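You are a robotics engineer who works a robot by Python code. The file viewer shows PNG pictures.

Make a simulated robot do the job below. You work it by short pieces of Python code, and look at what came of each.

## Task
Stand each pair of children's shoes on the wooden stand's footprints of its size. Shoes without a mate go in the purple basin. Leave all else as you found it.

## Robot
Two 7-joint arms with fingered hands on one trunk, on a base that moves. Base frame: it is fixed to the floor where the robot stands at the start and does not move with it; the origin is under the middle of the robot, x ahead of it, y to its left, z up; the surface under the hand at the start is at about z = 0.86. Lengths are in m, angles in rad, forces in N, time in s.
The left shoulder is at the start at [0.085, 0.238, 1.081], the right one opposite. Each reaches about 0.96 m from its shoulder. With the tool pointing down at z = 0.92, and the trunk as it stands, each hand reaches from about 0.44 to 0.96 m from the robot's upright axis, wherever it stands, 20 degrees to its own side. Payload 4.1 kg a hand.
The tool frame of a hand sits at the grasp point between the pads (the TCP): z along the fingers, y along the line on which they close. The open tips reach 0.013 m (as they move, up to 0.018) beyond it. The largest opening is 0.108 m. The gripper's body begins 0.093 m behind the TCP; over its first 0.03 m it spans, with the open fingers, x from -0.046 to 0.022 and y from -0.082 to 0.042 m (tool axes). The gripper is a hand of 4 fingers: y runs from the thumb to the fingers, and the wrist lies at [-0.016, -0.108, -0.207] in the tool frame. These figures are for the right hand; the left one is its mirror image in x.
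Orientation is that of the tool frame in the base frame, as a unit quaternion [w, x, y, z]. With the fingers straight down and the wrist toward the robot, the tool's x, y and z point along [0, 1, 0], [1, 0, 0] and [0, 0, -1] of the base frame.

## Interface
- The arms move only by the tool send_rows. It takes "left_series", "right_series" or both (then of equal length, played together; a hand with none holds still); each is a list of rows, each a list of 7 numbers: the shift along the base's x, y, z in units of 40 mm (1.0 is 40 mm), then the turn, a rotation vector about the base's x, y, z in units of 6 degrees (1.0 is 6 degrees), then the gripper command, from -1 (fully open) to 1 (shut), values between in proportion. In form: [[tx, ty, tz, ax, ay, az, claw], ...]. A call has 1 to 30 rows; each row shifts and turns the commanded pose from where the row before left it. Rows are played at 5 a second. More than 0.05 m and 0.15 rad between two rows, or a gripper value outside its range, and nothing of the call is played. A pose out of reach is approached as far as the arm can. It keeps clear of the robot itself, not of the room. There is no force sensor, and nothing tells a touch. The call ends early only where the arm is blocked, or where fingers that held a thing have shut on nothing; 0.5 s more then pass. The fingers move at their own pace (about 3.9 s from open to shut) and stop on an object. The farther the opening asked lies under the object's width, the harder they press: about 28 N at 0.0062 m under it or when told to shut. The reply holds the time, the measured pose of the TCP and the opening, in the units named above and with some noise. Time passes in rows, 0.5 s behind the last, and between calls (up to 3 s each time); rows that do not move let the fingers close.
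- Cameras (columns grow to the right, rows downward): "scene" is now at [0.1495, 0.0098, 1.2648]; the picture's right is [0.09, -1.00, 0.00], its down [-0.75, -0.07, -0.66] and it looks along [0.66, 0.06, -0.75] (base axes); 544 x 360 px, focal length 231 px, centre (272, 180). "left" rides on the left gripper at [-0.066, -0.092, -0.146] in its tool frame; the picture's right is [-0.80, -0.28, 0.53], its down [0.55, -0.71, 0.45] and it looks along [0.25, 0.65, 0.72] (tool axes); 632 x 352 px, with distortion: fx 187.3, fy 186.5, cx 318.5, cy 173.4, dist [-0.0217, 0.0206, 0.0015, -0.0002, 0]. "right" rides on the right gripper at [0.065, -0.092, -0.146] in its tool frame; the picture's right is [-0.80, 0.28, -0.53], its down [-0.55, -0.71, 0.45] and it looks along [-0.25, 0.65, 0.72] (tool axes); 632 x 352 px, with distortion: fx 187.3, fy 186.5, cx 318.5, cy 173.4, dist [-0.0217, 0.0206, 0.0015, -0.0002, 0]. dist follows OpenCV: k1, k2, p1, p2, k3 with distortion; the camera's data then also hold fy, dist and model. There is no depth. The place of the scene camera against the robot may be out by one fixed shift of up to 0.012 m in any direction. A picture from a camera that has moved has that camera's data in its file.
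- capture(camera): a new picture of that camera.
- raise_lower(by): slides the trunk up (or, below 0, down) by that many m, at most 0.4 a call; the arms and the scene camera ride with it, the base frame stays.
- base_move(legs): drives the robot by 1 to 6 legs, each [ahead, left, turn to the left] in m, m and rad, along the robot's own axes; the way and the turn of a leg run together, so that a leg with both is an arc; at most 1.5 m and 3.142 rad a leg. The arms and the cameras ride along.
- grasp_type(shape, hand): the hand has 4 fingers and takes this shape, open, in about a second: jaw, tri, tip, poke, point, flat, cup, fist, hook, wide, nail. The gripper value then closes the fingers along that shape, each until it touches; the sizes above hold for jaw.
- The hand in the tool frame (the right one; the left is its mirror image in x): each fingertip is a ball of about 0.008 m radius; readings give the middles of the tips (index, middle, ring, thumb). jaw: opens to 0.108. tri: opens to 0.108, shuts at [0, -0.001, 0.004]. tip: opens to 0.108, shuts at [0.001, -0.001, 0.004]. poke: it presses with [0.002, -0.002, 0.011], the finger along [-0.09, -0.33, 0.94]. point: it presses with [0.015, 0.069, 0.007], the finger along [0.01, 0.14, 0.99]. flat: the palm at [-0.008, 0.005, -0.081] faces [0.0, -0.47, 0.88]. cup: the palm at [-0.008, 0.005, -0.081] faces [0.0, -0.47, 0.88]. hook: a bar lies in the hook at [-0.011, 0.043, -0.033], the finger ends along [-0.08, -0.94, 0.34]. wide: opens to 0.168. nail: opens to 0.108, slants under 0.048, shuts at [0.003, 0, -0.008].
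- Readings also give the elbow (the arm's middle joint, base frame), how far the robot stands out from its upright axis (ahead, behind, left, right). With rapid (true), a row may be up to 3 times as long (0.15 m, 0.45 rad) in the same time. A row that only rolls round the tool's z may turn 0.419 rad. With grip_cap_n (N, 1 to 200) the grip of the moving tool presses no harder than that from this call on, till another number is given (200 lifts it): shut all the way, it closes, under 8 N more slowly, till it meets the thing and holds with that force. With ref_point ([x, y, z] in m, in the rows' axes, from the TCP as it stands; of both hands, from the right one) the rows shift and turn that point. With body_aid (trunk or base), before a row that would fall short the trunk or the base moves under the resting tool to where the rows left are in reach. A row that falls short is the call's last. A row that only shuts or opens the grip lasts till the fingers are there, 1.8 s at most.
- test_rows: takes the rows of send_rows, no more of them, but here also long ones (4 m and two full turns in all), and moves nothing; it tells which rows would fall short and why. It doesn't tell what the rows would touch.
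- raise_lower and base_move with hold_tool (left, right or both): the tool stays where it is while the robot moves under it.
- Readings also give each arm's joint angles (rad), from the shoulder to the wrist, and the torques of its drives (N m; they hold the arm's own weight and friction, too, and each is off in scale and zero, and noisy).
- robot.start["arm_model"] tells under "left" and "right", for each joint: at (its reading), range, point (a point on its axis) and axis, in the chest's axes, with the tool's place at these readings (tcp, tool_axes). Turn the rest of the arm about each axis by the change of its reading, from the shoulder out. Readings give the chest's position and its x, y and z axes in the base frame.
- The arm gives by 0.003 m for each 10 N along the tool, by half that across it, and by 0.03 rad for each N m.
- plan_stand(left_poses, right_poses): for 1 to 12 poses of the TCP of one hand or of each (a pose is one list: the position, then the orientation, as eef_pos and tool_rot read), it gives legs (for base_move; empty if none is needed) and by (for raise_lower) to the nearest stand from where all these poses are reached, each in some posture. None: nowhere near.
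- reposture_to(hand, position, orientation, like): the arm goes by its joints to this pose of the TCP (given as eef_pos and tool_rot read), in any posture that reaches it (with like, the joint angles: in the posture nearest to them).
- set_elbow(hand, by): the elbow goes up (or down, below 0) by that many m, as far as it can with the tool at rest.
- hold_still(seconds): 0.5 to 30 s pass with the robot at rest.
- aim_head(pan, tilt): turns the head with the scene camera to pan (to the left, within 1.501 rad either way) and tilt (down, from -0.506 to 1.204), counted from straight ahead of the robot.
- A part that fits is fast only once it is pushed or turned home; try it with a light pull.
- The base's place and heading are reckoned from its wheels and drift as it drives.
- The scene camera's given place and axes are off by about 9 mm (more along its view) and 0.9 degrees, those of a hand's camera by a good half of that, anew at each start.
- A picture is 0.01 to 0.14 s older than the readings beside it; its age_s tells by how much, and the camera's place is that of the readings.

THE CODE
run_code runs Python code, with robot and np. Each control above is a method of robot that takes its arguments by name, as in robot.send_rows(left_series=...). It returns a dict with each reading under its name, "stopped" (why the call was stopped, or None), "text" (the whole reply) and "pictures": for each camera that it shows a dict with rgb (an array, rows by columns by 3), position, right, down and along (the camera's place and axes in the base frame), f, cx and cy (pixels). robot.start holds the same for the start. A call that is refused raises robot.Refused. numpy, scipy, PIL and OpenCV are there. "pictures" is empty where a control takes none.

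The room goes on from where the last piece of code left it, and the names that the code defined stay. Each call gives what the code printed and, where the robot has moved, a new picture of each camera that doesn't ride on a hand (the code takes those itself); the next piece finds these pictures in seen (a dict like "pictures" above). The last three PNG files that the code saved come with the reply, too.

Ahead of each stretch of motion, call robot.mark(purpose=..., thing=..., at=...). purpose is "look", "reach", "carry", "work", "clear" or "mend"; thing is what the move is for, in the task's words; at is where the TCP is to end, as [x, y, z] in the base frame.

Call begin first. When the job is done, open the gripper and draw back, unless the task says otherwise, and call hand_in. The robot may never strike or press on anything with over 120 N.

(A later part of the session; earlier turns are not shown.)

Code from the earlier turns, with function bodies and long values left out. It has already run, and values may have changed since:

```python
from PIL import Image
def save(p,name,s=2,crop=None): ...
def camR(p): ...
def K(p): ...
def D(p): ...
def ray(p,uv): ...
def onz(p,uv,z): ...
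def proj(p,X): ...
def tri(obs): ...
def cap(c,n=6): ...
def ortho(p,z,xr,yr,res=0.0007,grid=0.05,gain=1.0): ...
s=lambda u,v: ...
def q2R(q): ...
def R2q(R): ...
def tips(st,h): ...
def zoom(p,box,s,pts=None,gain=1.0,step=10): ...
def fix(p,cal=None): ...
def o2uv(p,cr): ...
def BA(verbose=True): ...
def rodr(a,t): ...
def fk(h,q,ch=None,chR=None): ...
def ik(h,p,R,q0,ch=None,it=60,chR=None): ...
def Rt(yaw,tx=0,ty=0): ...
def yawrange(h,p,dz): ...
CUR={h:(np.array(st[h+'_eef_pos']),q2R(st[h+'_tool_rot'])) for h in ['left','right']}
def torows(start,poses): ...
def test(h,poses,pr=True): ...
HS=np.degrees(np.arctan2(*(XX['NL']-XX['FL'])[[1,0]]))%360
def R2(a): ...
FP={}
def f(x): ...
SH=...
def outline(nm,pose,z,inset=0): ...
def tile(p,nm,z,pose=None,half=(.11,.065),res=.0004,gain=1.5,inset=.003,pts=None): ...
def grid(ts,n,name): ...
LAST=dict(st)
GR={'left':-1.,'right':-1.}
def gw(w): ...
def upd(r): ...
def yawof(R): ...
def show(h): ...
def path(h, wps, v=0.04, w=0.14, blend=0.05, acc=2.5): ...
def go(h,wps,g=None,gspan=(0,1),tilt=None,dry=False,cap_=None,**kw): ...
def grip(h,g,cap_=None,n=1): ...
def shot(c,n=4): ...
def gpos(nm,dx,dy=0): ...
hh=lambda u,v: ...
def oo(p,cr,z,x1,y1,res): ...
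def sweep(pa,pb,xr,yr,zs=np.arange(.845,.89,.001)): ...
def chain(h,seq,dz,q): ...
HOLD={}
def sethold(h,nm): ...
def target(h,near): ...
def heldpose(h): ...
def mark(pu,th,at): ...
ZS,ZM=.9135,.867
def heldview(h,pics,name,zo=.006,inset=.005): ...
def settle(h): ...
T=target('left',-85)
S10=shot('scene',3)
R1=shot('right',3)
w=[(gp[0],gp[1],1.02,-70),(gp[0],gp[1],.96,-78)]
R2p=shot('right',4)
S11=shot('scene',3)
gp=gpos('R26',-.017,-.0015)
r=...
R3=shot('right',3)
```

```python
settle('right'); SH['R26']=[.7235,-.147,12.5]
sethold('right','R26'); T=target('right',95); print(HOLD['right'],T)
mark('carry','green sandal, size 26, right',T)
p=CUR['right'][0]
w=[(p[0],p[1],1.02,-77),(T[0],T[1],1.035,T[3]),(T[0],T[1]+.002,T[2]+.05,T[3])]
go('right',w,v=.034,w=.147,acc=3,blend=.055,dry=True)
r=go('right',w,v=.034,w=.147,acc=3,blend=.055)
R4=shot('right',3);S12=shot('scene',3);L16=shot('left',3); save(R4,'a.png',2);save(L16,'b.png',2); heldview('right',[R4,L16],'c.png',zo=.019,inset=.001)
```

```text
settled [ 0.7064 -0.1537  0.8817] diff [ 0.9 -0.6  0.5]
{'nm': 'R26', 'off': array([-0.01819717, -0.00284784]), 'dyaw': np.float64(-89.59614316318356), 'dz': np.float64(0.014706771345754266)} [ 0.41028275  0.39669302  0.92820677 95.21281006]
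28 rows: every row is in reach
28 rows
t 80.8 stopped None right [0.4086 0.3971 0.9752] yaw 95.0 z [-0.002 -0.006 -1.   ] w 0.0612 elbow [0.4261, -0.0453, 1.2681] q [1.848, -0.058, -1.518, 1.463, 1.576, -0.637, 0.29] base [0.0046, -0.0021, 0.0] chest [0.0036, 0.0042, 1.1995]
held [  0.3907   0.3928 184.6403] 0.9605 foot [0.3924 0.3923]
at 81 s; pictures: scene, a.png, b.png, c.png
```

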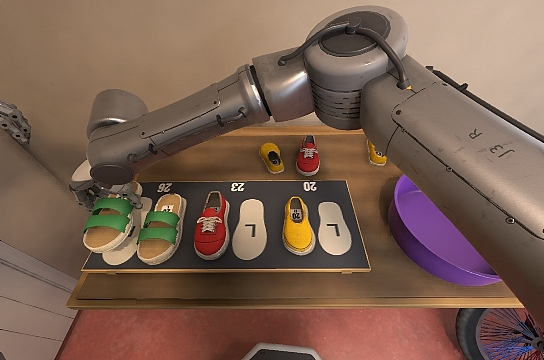

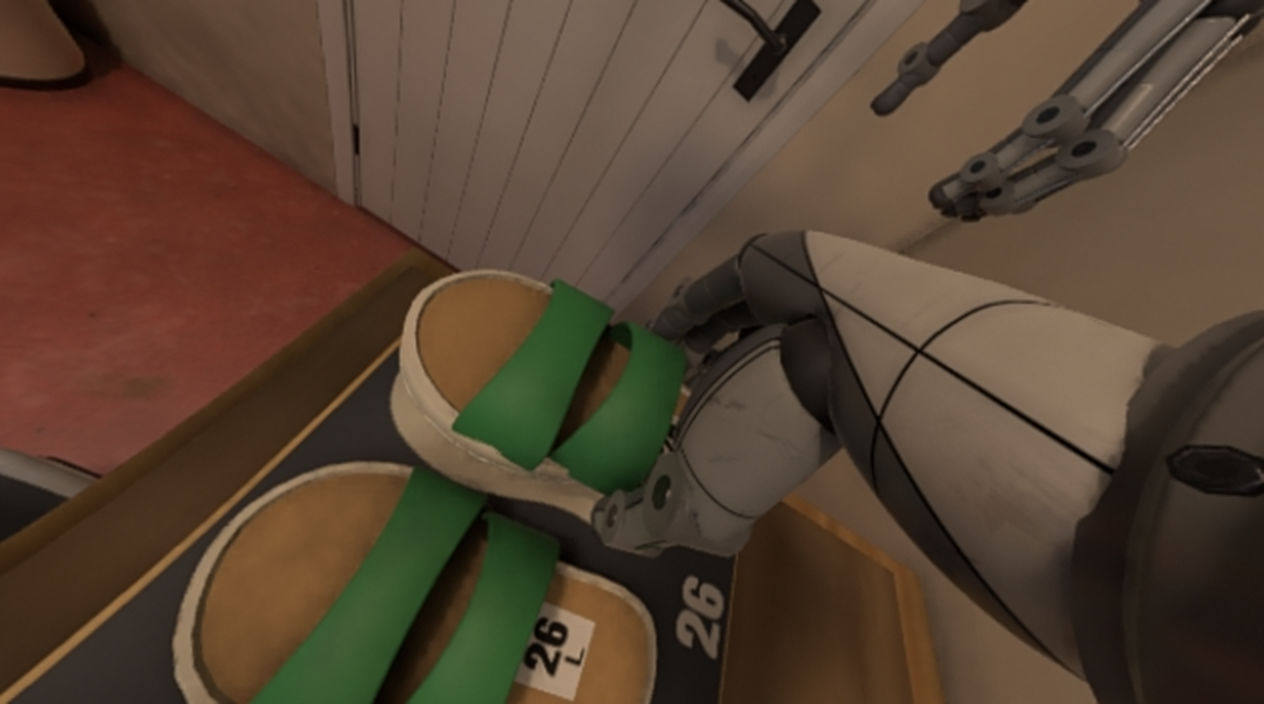

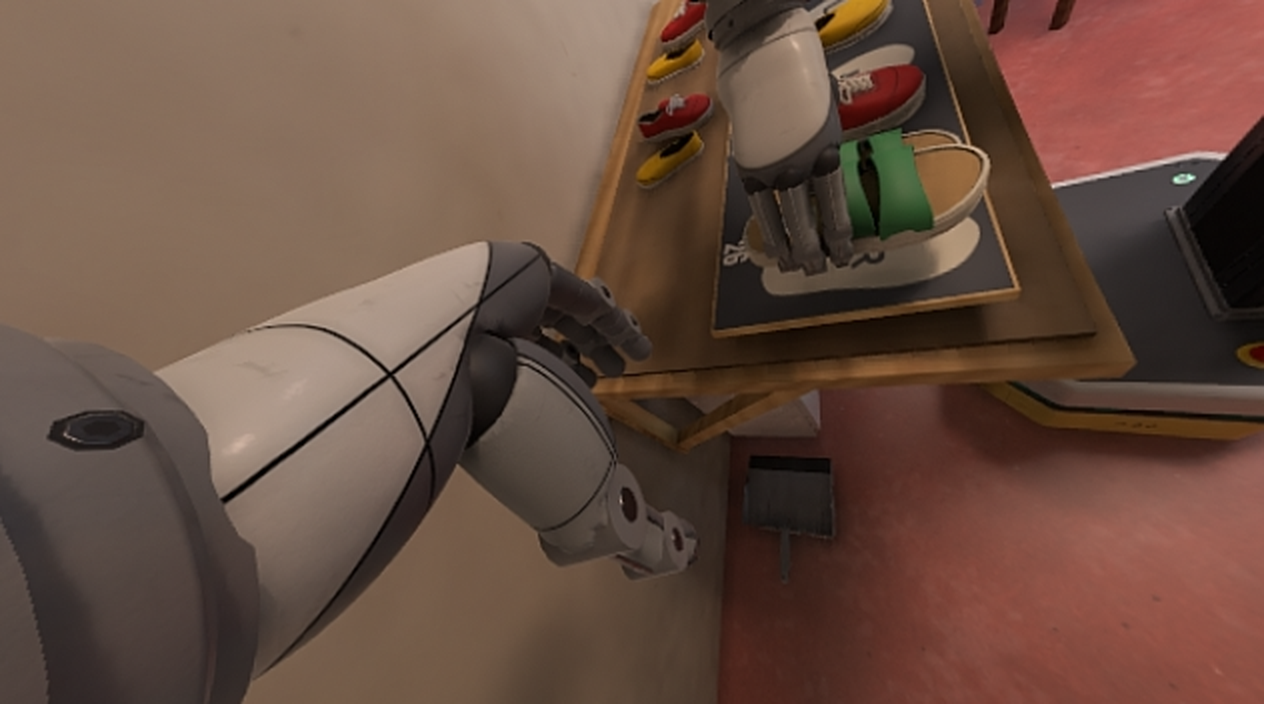

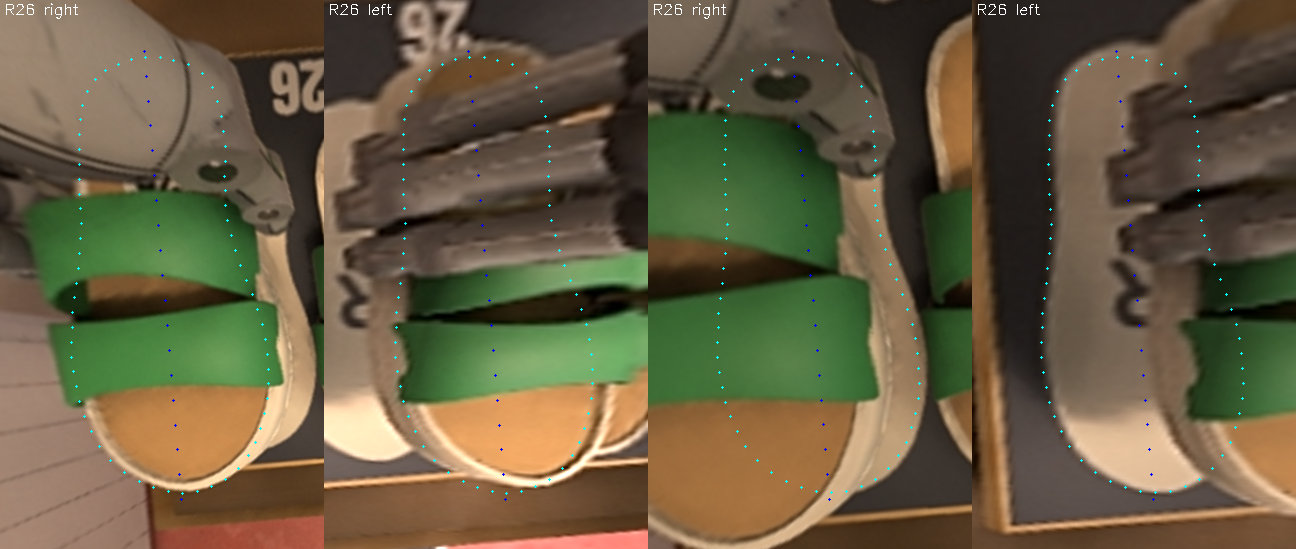

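```python
settle('right'); R4=shot('right',3)
print(tips(LAST,'right').round(4))
Image.fromarray(np.hstack([ortho(fix(R4),z,(0.28,0.52),(0.25,0.45),.0004,grid=.02,gain=1.5) for z in (ZS,.935,.95)])).save('a.png')
```

```text
settled [0.4101 0.3959 0.9744] diff [ 1.5 -1.2 -0.8]
[[0.3972 0.4343 0.9709]
 [0.4153 0.4343 0.9705]
 [0.4329 0.4345 0.9755]
 [0.4168 0.3553 0.9726]]
at 81 s; pictures: a.png
```

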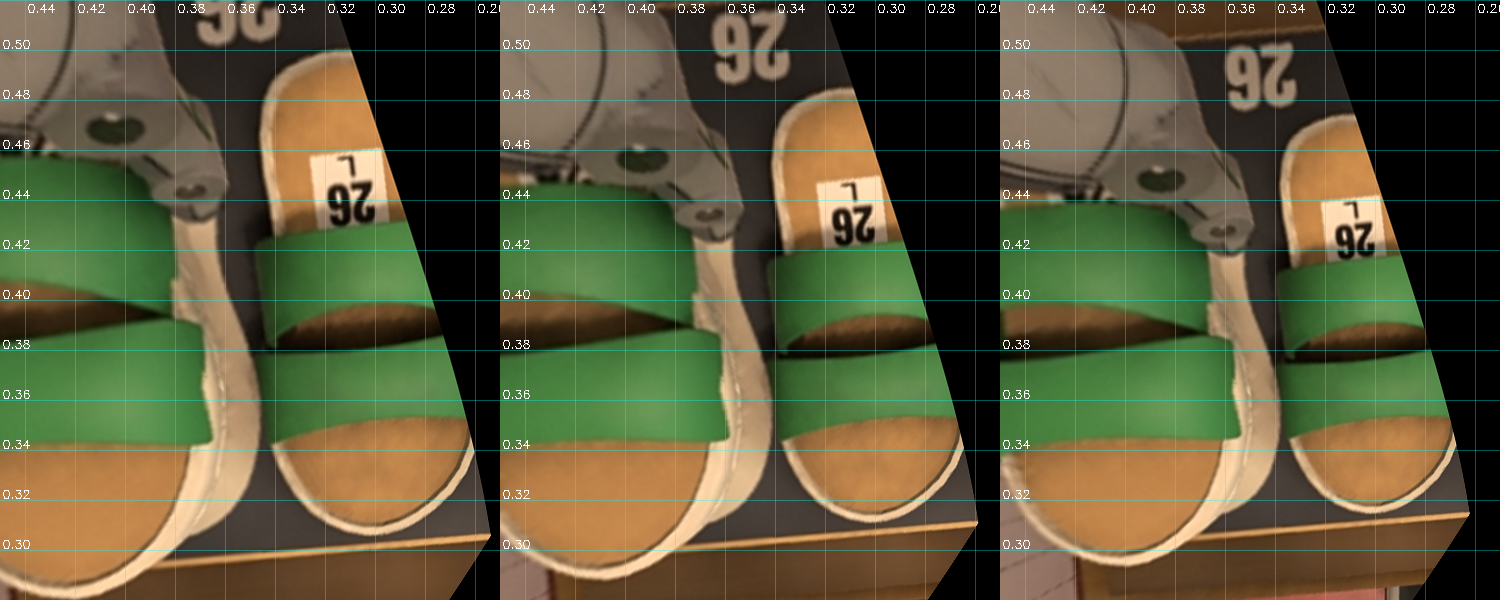

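```python
r=go('right',[(T[0]+.002,T[1]+.002,T[2]+.025,T[3]),(T[0]+.002,T[1]+.002,T[2],T[3])],v=.015,blend=.01)
print(LAST['right_joint torques'])
if not r['stopped'] and CUR['right'][0][2]<T[2]+.004:
    mark('clear','green sandal, size 26, right',[T[0]+.03,T[1],1.03])
    r=grip('right',gw(.073))
R5=shot('right',3);L17=shot('left',3)
Image.fromarray(np.hstack([ortho(fix(p),.933,(0.28,0.52),(0.25,0.47),.0004,grid=.02,gain=1.5) for p in (R5,L17)])).save('a.png')
```

```text
6 rows
t 82.5 stopped None right [0.4099 0.4019 0.9296] yaw 95.2 z [-0.004 -0.    -1.   ] w 0.0607 elbow [0.4237, -0.0382, 1.2366] q [1.777, -0.106, -1.576, 1.417, 1.508, -0.59, 0.295] base [0.0046, -0.0021, 0.0] chest [0.0036, 0.0043, 1.1995]
[18.69, 9.01, 6.96, -3.8, -1.43, 1.02, 0.17]
t 83.9 stopped None right [0.4101 0.4016 0.9301] yaw 95.0 z [-0.006 -0.    -1.   ] w 0.0728 elbow [0.4237, -0.0382, 1.2366] q [1.777, -0.106, -1.574, 1.417, 1.511, -0.592, 0.293] base [0.0046, -0.0021, 0.0] chest [0.0036, 0.0041, 1.1995]
[[0.0084, 0.0445, 0.0047], [-0.0091, 0.0443, 0.0038], [-0.0278, 0.0449, 0.0001], [-0.0052, -0.0462, 0.0029]]
at 84 s; pictures: scene, a.png
```

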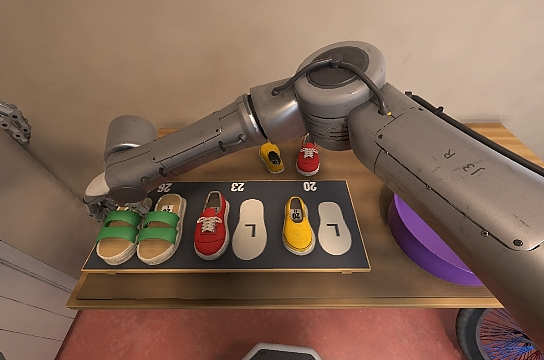

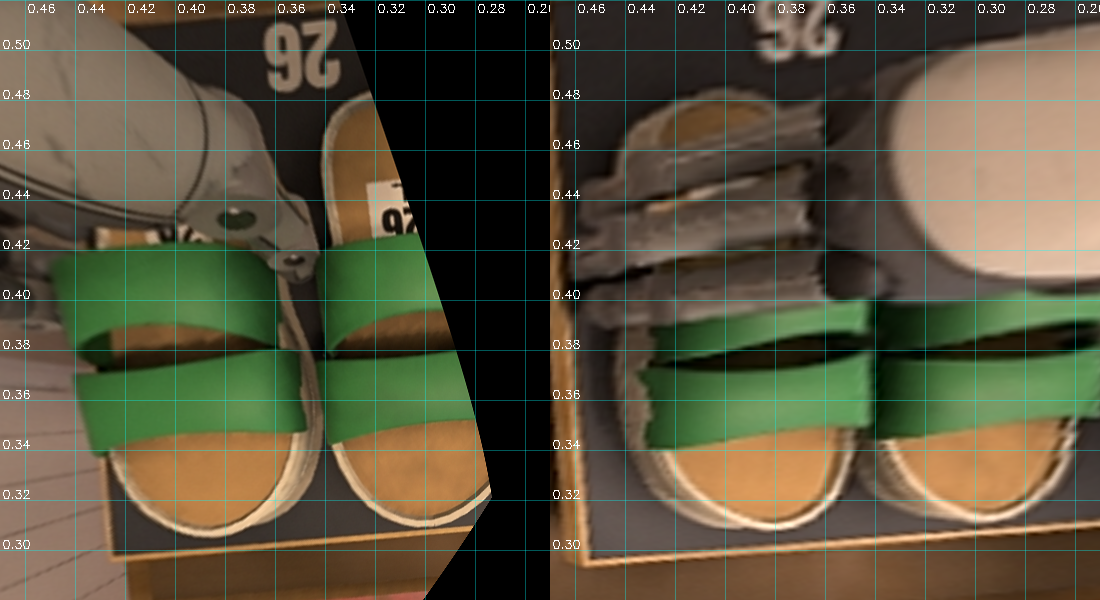

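```python
settle('right'); p=CUR['right'][0]
SH['L23']=[.7005,-.0315,180]; gp=gpos('L23',-.019,.0015)
mark('reach','red shoe, size 23, left',[*gp,.8815])
w=[(p[0]+.02,p[1]+.002,1.035,95),(gp[0],gp[1],1.035,90),(gp[0],gp[1],.965,90)]
r=go('right',w,g=gw(.078),gspan=(.4,.7),acc=3.5)
R6=shot('right',3);S13=shot('scene',3); save(R6,'a.png',2)
grid([tile(fix(R6),'L23',.878,gain=1.8,inset=.002),tile(fix(S13),'L23',.874,gain=1.1,inset=.002),tile(fix(R6),'L20',.874,gain=1.6,inset=.005),tile(fix(S13),'R26',.933,np.r_[FP['R26'],HS],gain=1.,inset=0),tile(fix(S13),'L26',.933,np.r_[FP['L26'],HS],gain=1.,inset=0)],5,'b.png')
```

```text
settled [0.4095 0.4006 0.9293] diff [-0.6 -1.  -0.8]
20 rows
t 88.8 stopped None right [ 0.7219 -0.03    0.9628] yaw 90.3 z [ 0.004  0.    -1.   ] w 0.0773 elbow [0.46, -0.3421, 1.2166] q [1.454, 0.653, -1.297, 1.279, 2.028, -1.033, -0.805] base [0.0046, -0.0021, 0.0] chest [0.0049, 0.0025, 1.199]
at 89 s; pictures: scene, a.png, b.png
```

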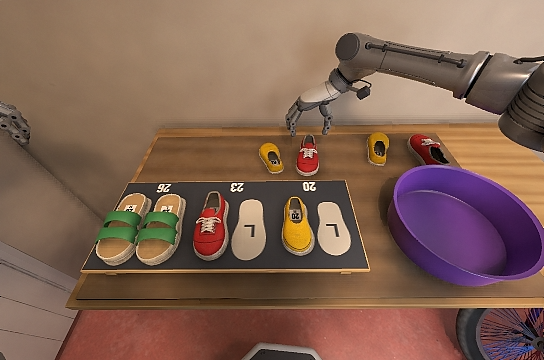

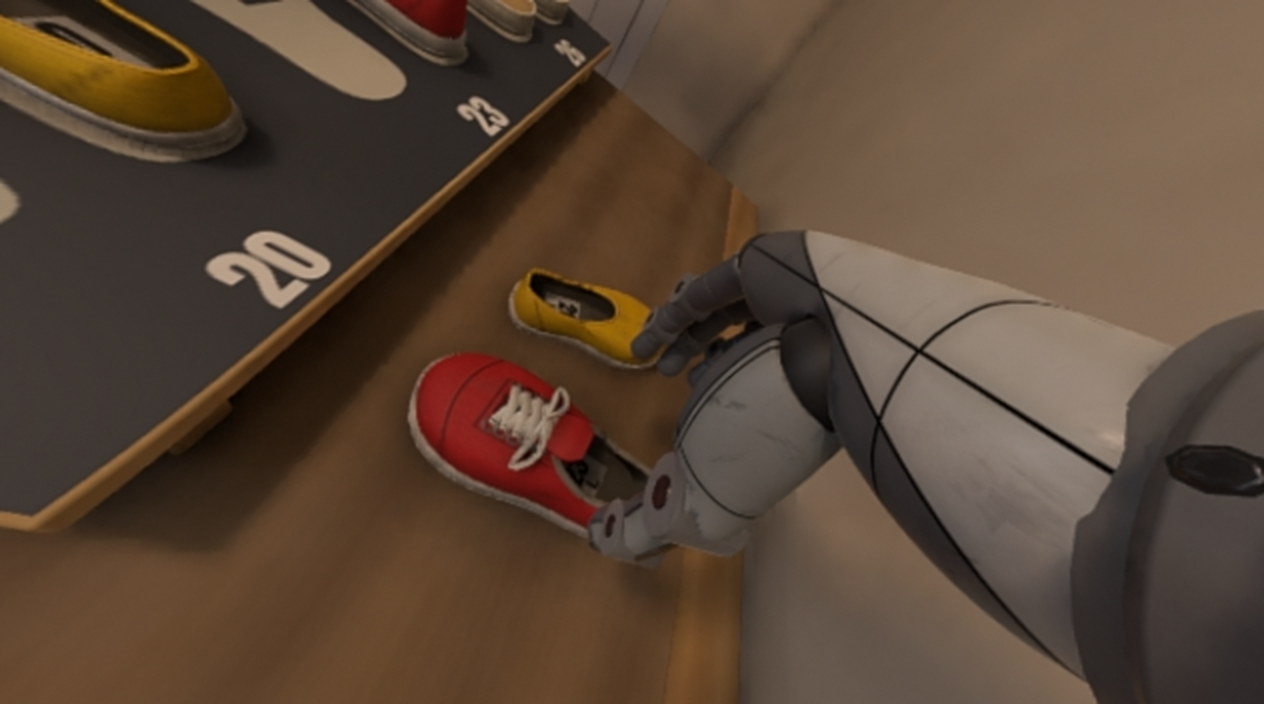

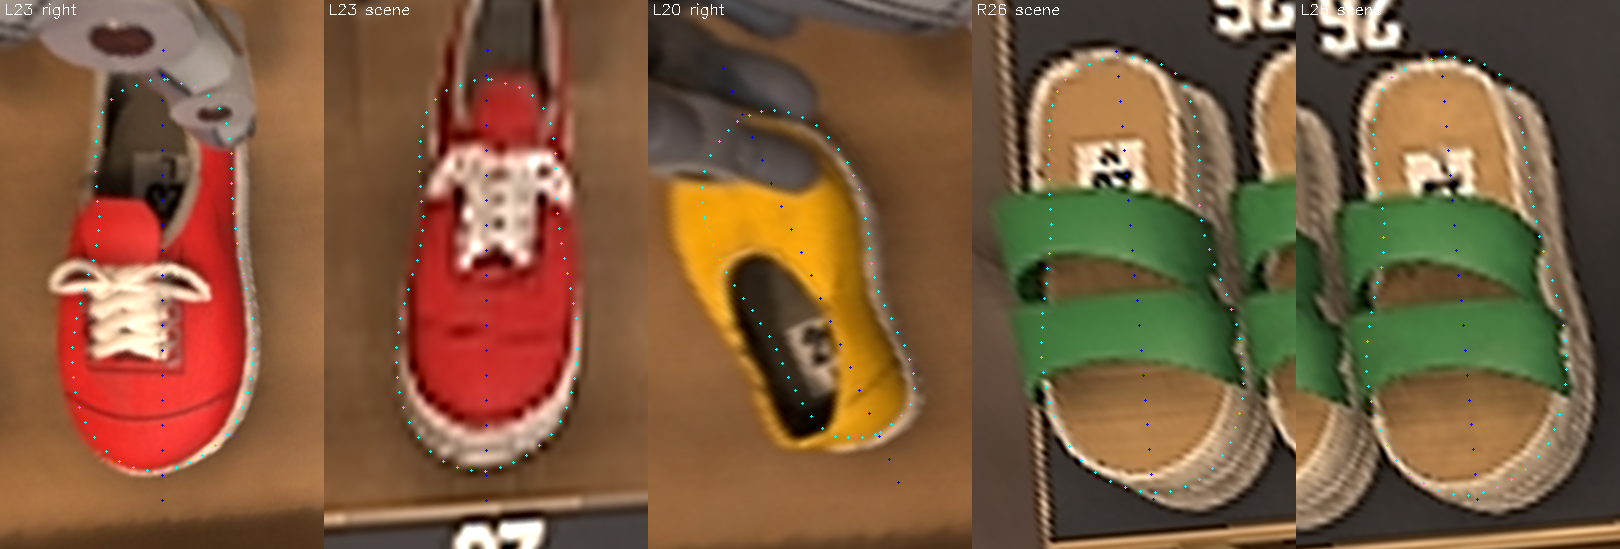

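```python
settle('right'); SH['L23']=[.6995,-.0325,179]; gp=gpos('L23',-.019,.0015)
r=go('right',[(gp[0],gp[1],.93,89),(gp[0],gp[1],.882,89)],v=.025,blend=.015)
print(gp,LAST['right_joint torques'])
if not r['stopped'] and CUR['right'][0][2]<.8855:
    r=grip('right',1.,cap_=20,n=4)
R7=shot('right',3); save(R7,'a.png',2)
grid([tile(fix(R7),'L23',.878,gain=2,res=.0003,inset=.002)],1,'b.png')
```

```text
settled [ 0.7214 -0.0302  0.9629] diff [-0.5 -0.2  0.1]
6 rows
t 90.4 stopped None right [ 0.717  -0.0368  0.8834] yaw 88.9 z [ 0.002 -0.004 -1.   ] w 0.0773 elbow [0.4548, -0.3414, 1.1728] q [1.358, 0.62, -1.339, 1.26, 1.976, -0.939, -0.833] base [0.0046, -0.0021, 0.0] chest [0.0042, 0.0022, 1.1973]
[ 0.71847093 -0.03433137] [26.76, 7.0, 7.63, -1.93, -0.62, 0.52, 0.0]
t 92.7 stopped None right [ 0.7164 -0.0362  0.8846] yaw 88.9 z [ 0.002 -0.006 -1.   ] w 0.0509 elbow [0.4548, -0.3414, 1.1728] q [1.358, 0.621, -1.34, 1.264, 1.976, -0.939, -0.831] base [0.0046, -0.0021, 0.0] chest [0.0041, 0.0022, 1.1973]
[[0.0083, 0.0354, 0.0037], [-0.0102, 0.0345, 0.0037], [-0.0281, 0.031, 0.0], [-0.0029, -0.0336, 0.0038]]
at 93 s; pictures: scene, a.png, b.png
```

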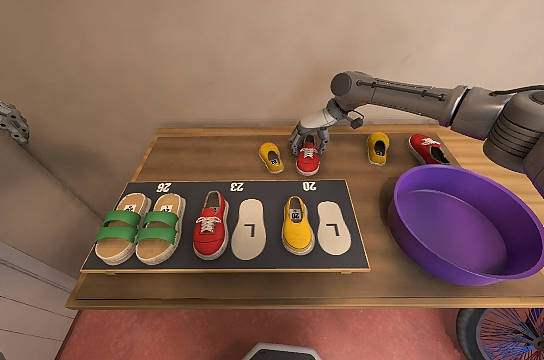

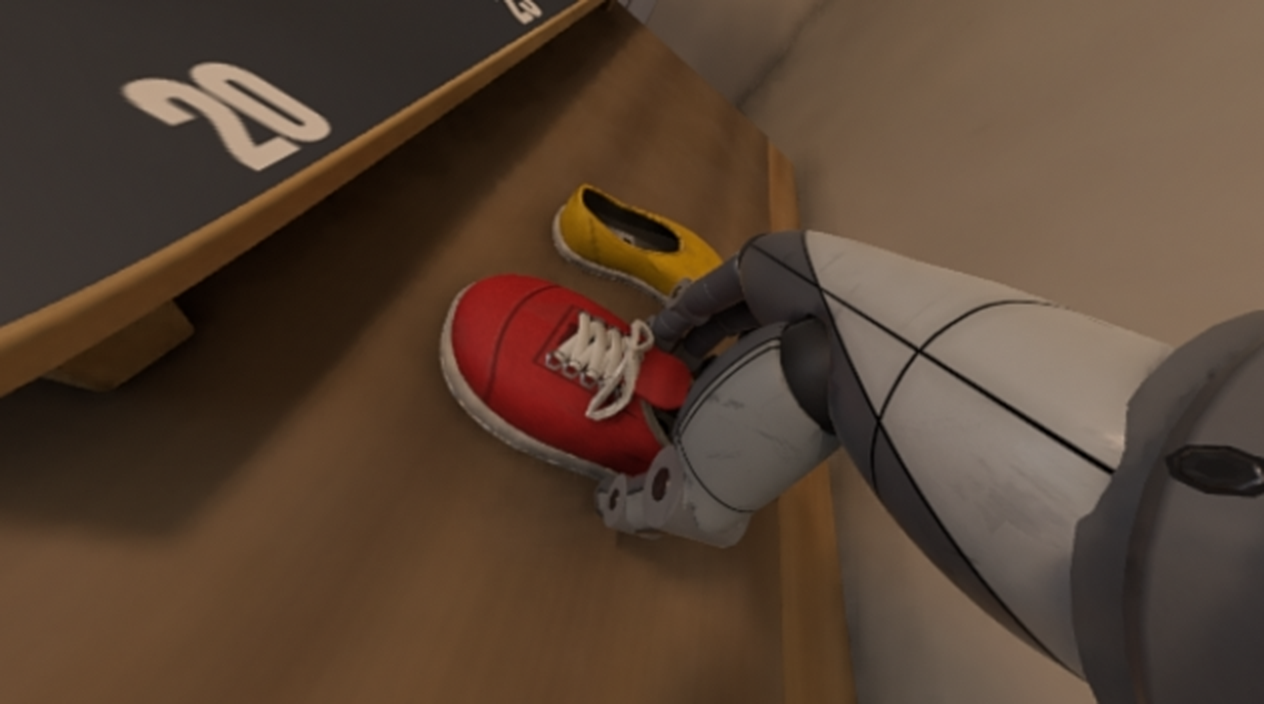

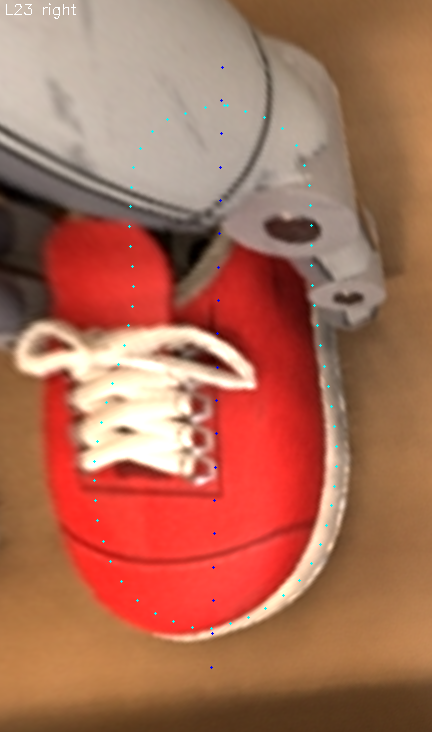

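```python
settle('right'); SH['L23']=[.698,-.0338,179]
sethold('right','L23'); T=target('right',95); print(HOLD['right'],T)
mark('carry','red shoe, size 23, left',T)
p=CUR['right'][0]
w=[(p[0],p[1],1.02,89),(T[0]+.005,T[1],1.02,T[3]),(T[0],T[1]-.002,T[2]+.06,T[3])]
r=go('right',w,v=.03,acc=5)
R8=shot('right',3);S14=shot('scene',3); save(R8,'a.png',2); heldview('right',[R8,S14],'c.png',zo=.008,inset=.002)
Image.fromarray(zoom(S14,(170,150,330,280),7,gain=1.2)).save('b.png'); print(LAST['right_fingertips'])
```

```text
settled [ 0.716  -0.0365  0.8852] diff [-0.4 -0.3  0.6]
{'nm': 'L23', 'off': array([-0.01809353,  0.00242279]), 'dyaw': np.float64(-90.07313351648088), 'dz': np.float64(0.018171102355708735)} [ 0.43471206  0.10876902  0.9316711  94.73581971]
20 rows
t 97.2 stopped None right [0.4366 0.1078 0.9925] yaw 94.4 z [ 0.002  0.01  -1.   ] w 0.0499 elbow [0.4567, -0.3372, 1.2749] q [1.623, 0.693, -1.531, 2.239, 1.344, -0.667, 0.339] base [0.0046, -0.0021, 0.0] chest [0.0035, 0.0022, 1.1991]
held [4.184000e-01 1.088000e-01 1.844305e+02] 0.9743 foot [0.4165 0.1097]
[[0.0086, 0.0359, 0.006], [-0.0086, 0.0327, 0.0041], [-0.0281, 0.031, 0.0], [-0.0021, -0.035, 0.0027]]
at 97 s; pictures: scene, a.png, c.png, b.png
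```

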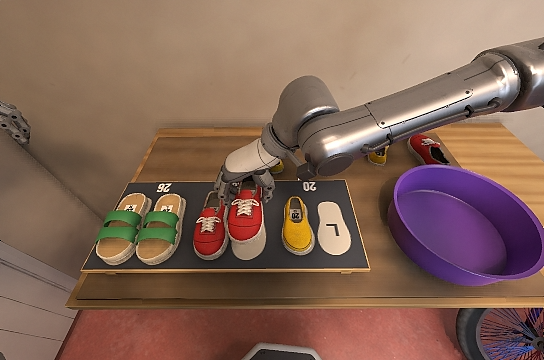

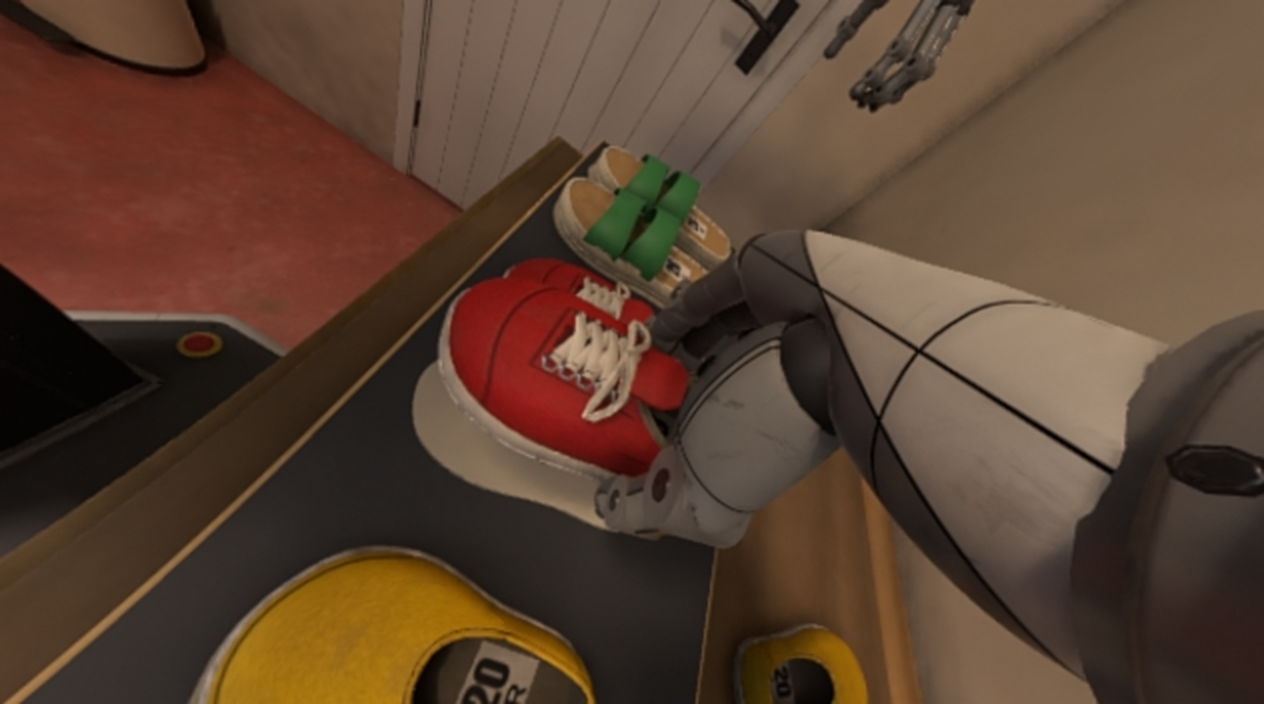

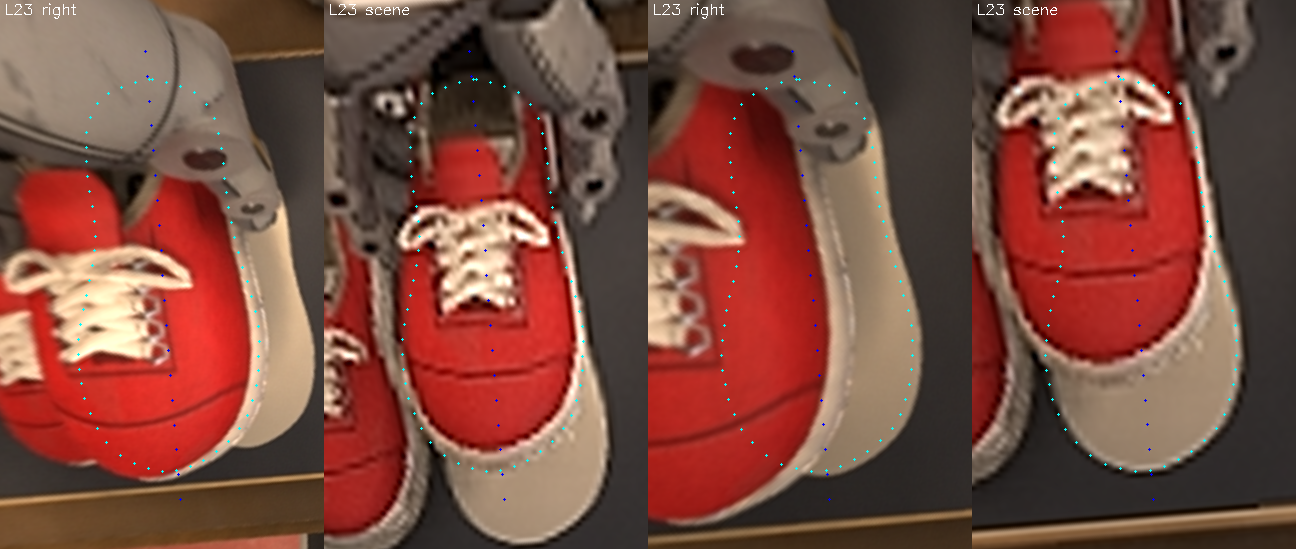

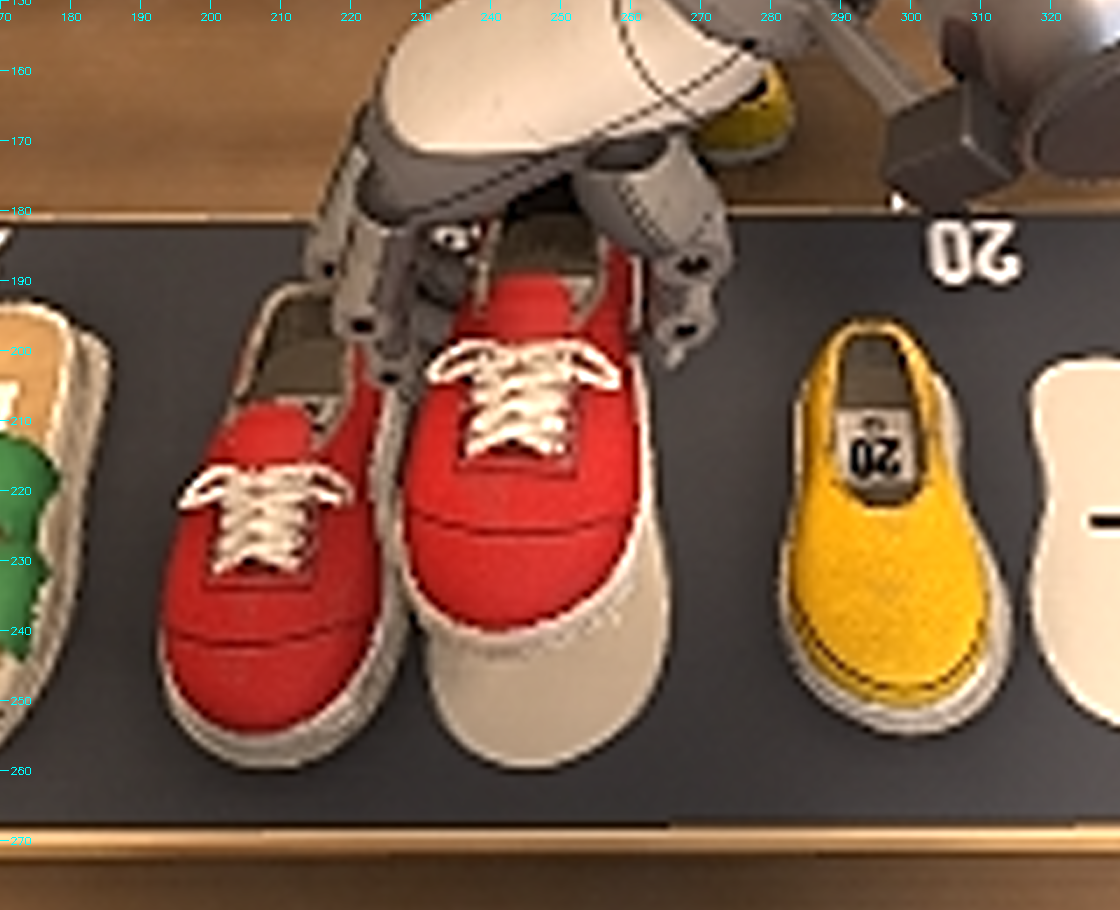

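```python
settle('right')
r=go('right',[(T[0]+.001,T[1]-.0015,T[2]-.0005,T[3])],v=.018)
print(LAST['right_joint torques'])
if not r['stopped'] and CUR['right'][0][2]<T[2]+.004:
    mark('clear','red shoe, size 23, left',[T[0]+.015,T[1],1.035])
    r=grip('right',gw(.067))
R9=shot('right',3);S15=shot('scene',3); heldview('right',[R9,S15],'c.png',zo=.008,inset=.002)
Image.fromarray(zoom(S15,(170,150,330,280),7,gain=1.2)).save('b.png')
SH['L20']=[.695,.082,23]; gp=gpos('L20',-.015,.001); p=CUR['right'][0]
test('right',[((p[0]+.012,p[1],1.035),Rt(95)),((.55,.1,1.03),Rt(10)),((gp[0],gp[1],.98),Rt(-67)),((gp[0],gp[1],.881),Rt(-67))]);
```

```text
settled [0.4359 0.1064 0.9933] diff [-0.7 -1.4  0.8]
6 rows
t 98.9 stopped None right [0.4359 0.1074 0.9293] yaw 94.8 z [-0.004 -0.004 -1.   ] w 0.0501 elbow [0.4593, -0.3329, 1.2261] q [1.508, 0.639, -1.595, 2.199, 1.192, -0.661, 0.346] base [0.0046, -0.0021, 0.0] chest [0.0035, 0.0022, 1.1991]
[19.63, 5.89, 6.78, 0.03, -1.22, 0.58, 0.09]
t 100.2 stopped None right [0.4359 0.1073 0.9292] yaw 94.8 z [-0.004 -0.004 -1.   ] w 0.0684 elbow [0.4593, -0.3329, 1.2261] q [1.506, 0.641, -1.595, 2.199, 1.19, -0.661, 0.346] base [0.0046, -0.0021, 0.0] chest [0.0034, 0.0022, 1.1991]
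[[0.0087, 0.0416, 0.0043], [-0.0096, 0.0416, 0.0038], [-0.0278, 0.042, -0.0004], [-0.0038, -0.0418, 0.0027]]
held [4.177000e-01 1.082000e-01 1.848884e+02] 0.911 foot [0.4165 0.1097]
every row is in reach
right fingertips at the last pose, as now bent (base frame): [[0.706, 0.043, 0.877], [0.689, 0.037, 0.877], [0.672, 0.029, 0.881], [0.661, 0.115, 0.878]]
at 100 s; pictures: scene, c.png, b.png
```

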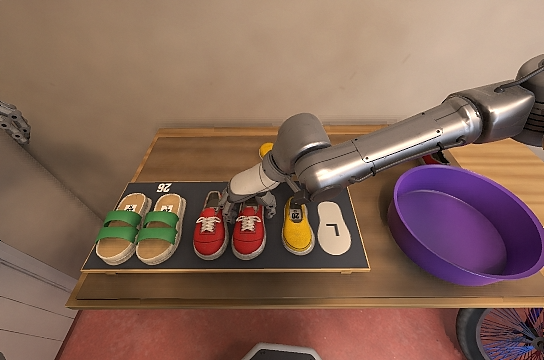

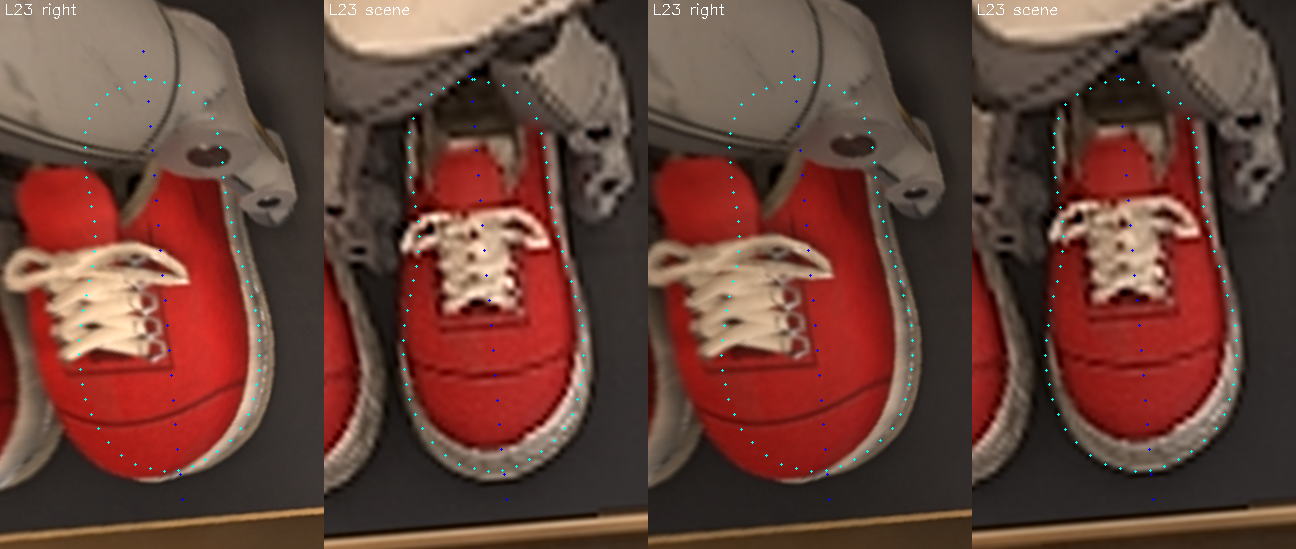

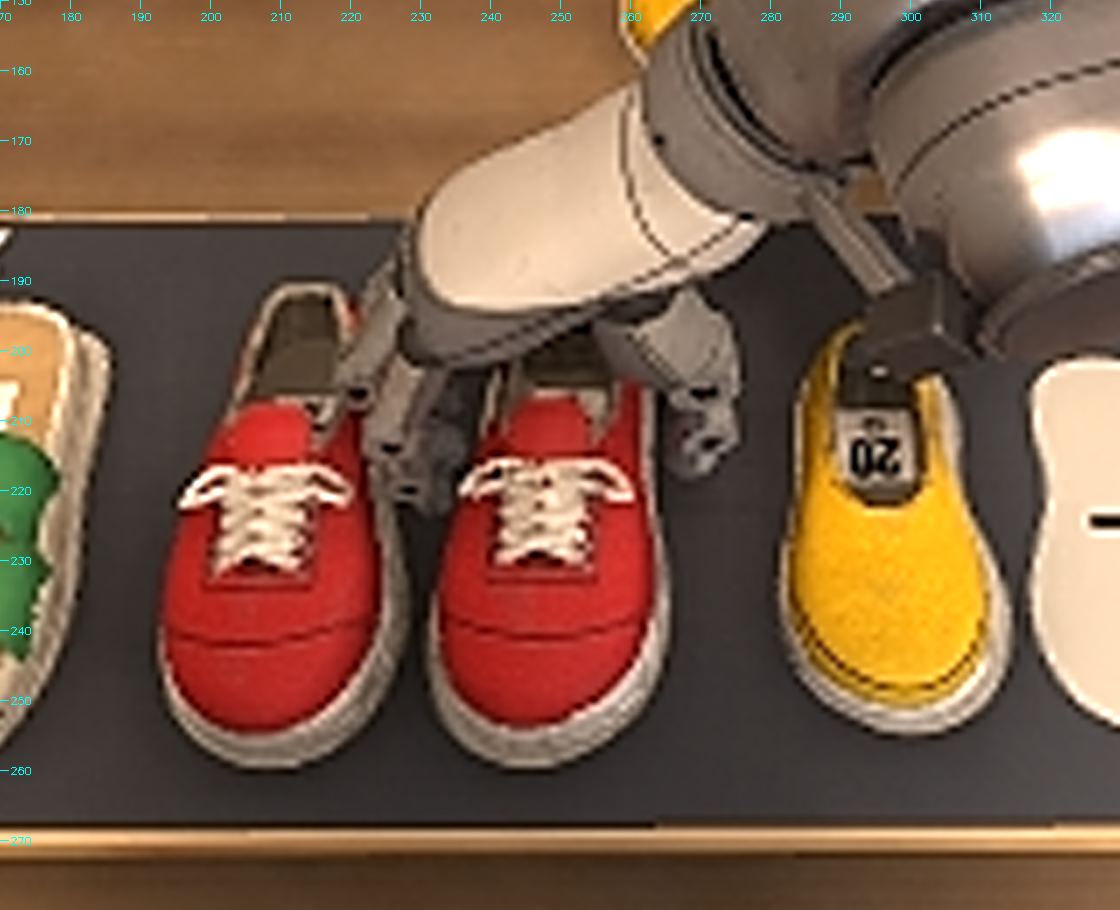

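```python
settle('right'); p=CUR['right'][0]
mark('reach','yellow shoe, size 20, left',[*gp,.881])
w=[(p[0]+.015,p[1]+.001,1.04,95),(gp[0]-.02,gp[1],1.015,-57),(gp[0],gp[1],.935,-67)]
r=go('right',w,g=gw(.07),gspan=(.4,.6),w=.145,acc=3)
R10=shot('right',3);S16=shot('scene',3); save(R10,'a.png',2)
grid([tile(fix(R10),'L20',.875,gain=1.8,inset=.005,res=.0003),tile(fix(S16),'L20',.873,gain=1.1,inset=.005,res=.0003)],2,'b.png')
```

```text
settled [0.4356 0.1065 0.9293] diff [-0.3 -0.8  0.1]
25 rows
t 105.6 stopped None right [0.6802 0.0803 0.9349] yaw -67.3 z [ 0.001 -0.006 -1.   ] w 0.0692 elbow [0.4589, -0.1251, 1.2257] q [1.67, 0.108, -1.639, 1.18, 1.391, -1.775, 2.555] base [0.0046, -0.0021, 0.0] chest [0.0045, 0.0042, 1.1983]
at 106 s; pictures: scene, a.png, b.png
```

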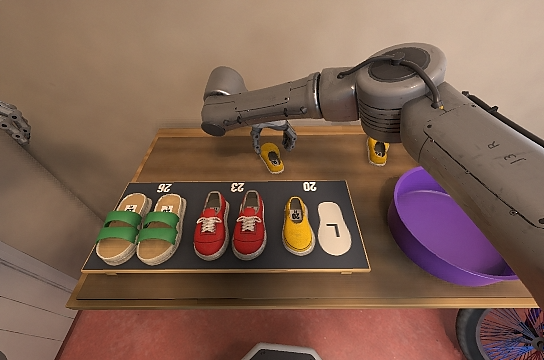

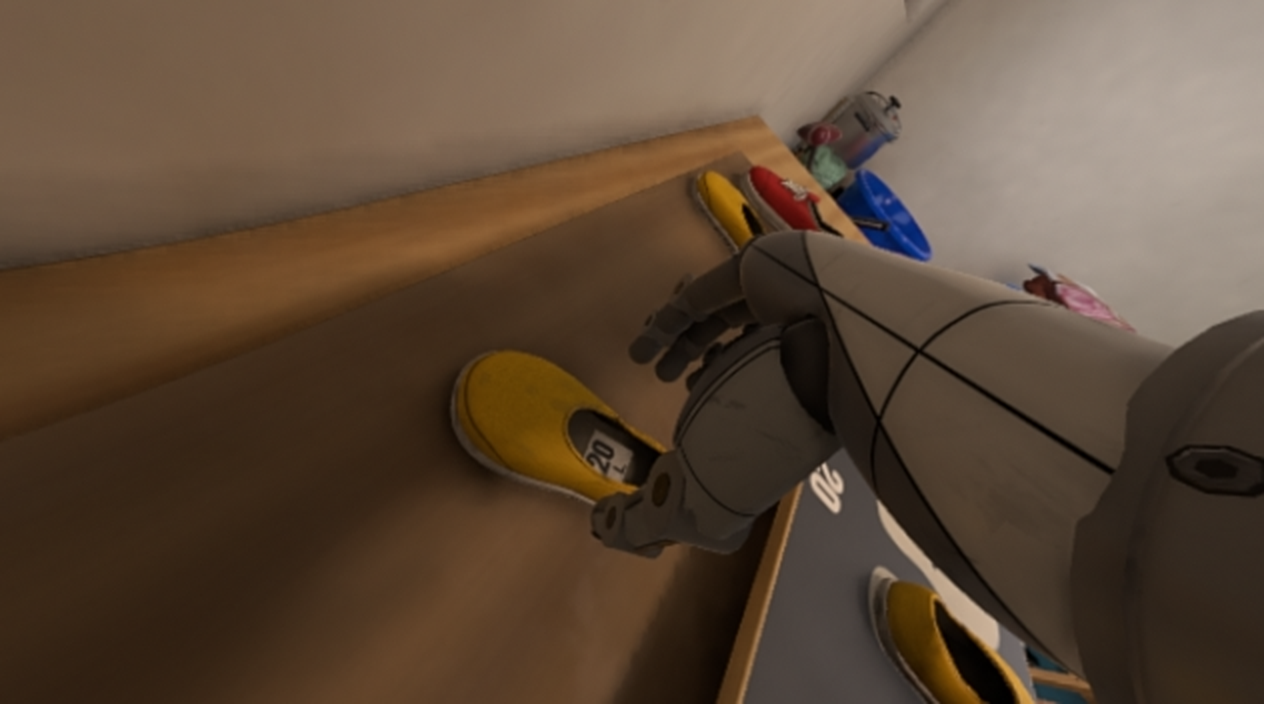

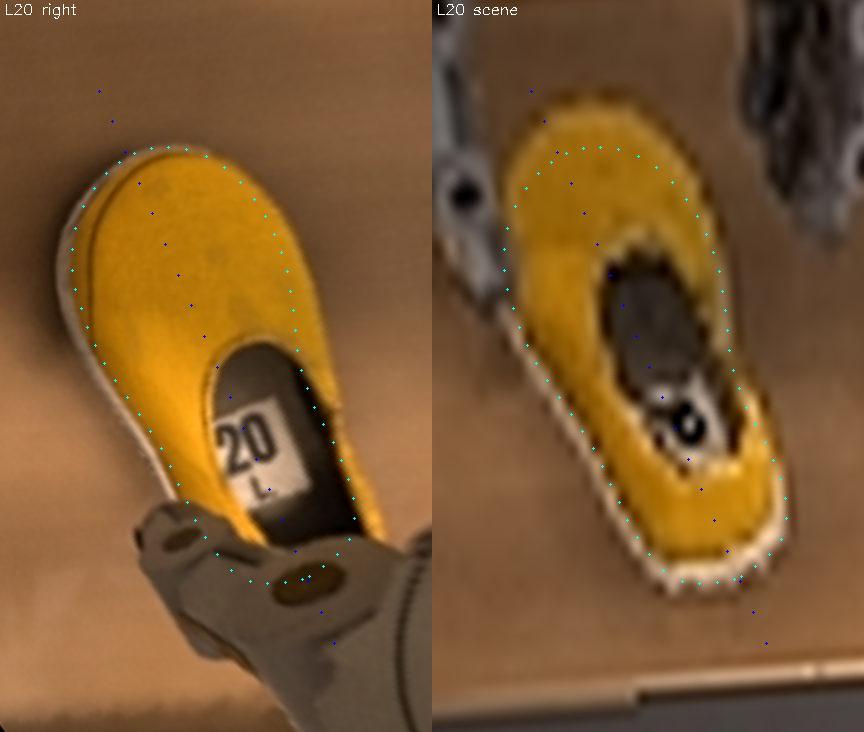

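```python
def closelow(h,zt=.881,cap_=20):
    dz=min(0,max(-.004,zt-CUR[h][0][2])); dz=dz if dz<-.001 else 0
    r=robot.send_rows(**{h+'_series':[[0,0,float(dz/.04),0,0,0,1]]+[[0,0,0,0,0,0,1]]*(4 if dz else 3)},grip_cap_n=cap_); upd(r); GR[h]=1.; show(h); print(dz,r[h+'_fingertips'],r[h+'_joint torques']); return r
settle('right'); SH['L20']=[.6945,.0835,22.5]; gp=gpos('L20',-.015,.001)
r=go('right',[(gp[0],gp[1],.8805,-67.5)],v=.018)
print(gp,LAST['right_joint torques'])
if not r['stopped'] and CUR['right'][0][2]<.8855: r=closelow('right')
R11=shot('right',3); save(R11,'a.png',2)
grid([tile(fix(R11),'L20',.875,gain=2,res=.0003,inset=.005)],1,'b.png')
```

```text
settled [0.6808 0.0804 0.9339] diff [ 0.6  0.1 -1. ]
5 rows
t 107.0 stopped None right [0.6802 0.0782 0.8837] yaw -67.2 z [ 0.003 -0.005 -1.   ] w 0.0692 elbow [0.4546, -0.1169, 1.1955] q [1.607, 0.072, -1.696, 1.134, 1.356, -1.709, 2.566] base [0.0046, -0.0021, 0.0] chest [0.0046, 0.0042, 1.1978]
[0.68025912 0.07868363] [25.17, 7.14, 4.82, -3.22, -1.68, -0.8, 0.11]
t 108.5 stopped None right [0.6801 0.0774 0.8808] yaw -67.2 z [ 0.003 -0.005 -1.   ] w 0.0515 elbow [0.4577, -0.1196, 1.1947] q [1.604, 0.07, -1.698, 1.134, 1.354, -1.707, 2.566] base [0.0046, -0.0021, 0.0] chest [0.0045, 0.0033, 1.1995]
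-0.0027000000000000357 [[0.0092, 0.0331, 0.0038], [-0.0096, 0.0311, 0.0049], [-0.0283, 0.028, -0.0004], [-0.0024, -0.0347, 0.0024]] [22.66, 7.35, 3.53, -3.06, -1.25, -0.64, 0.05]
at 108 s; pictures: scene, a.png, b.png
```

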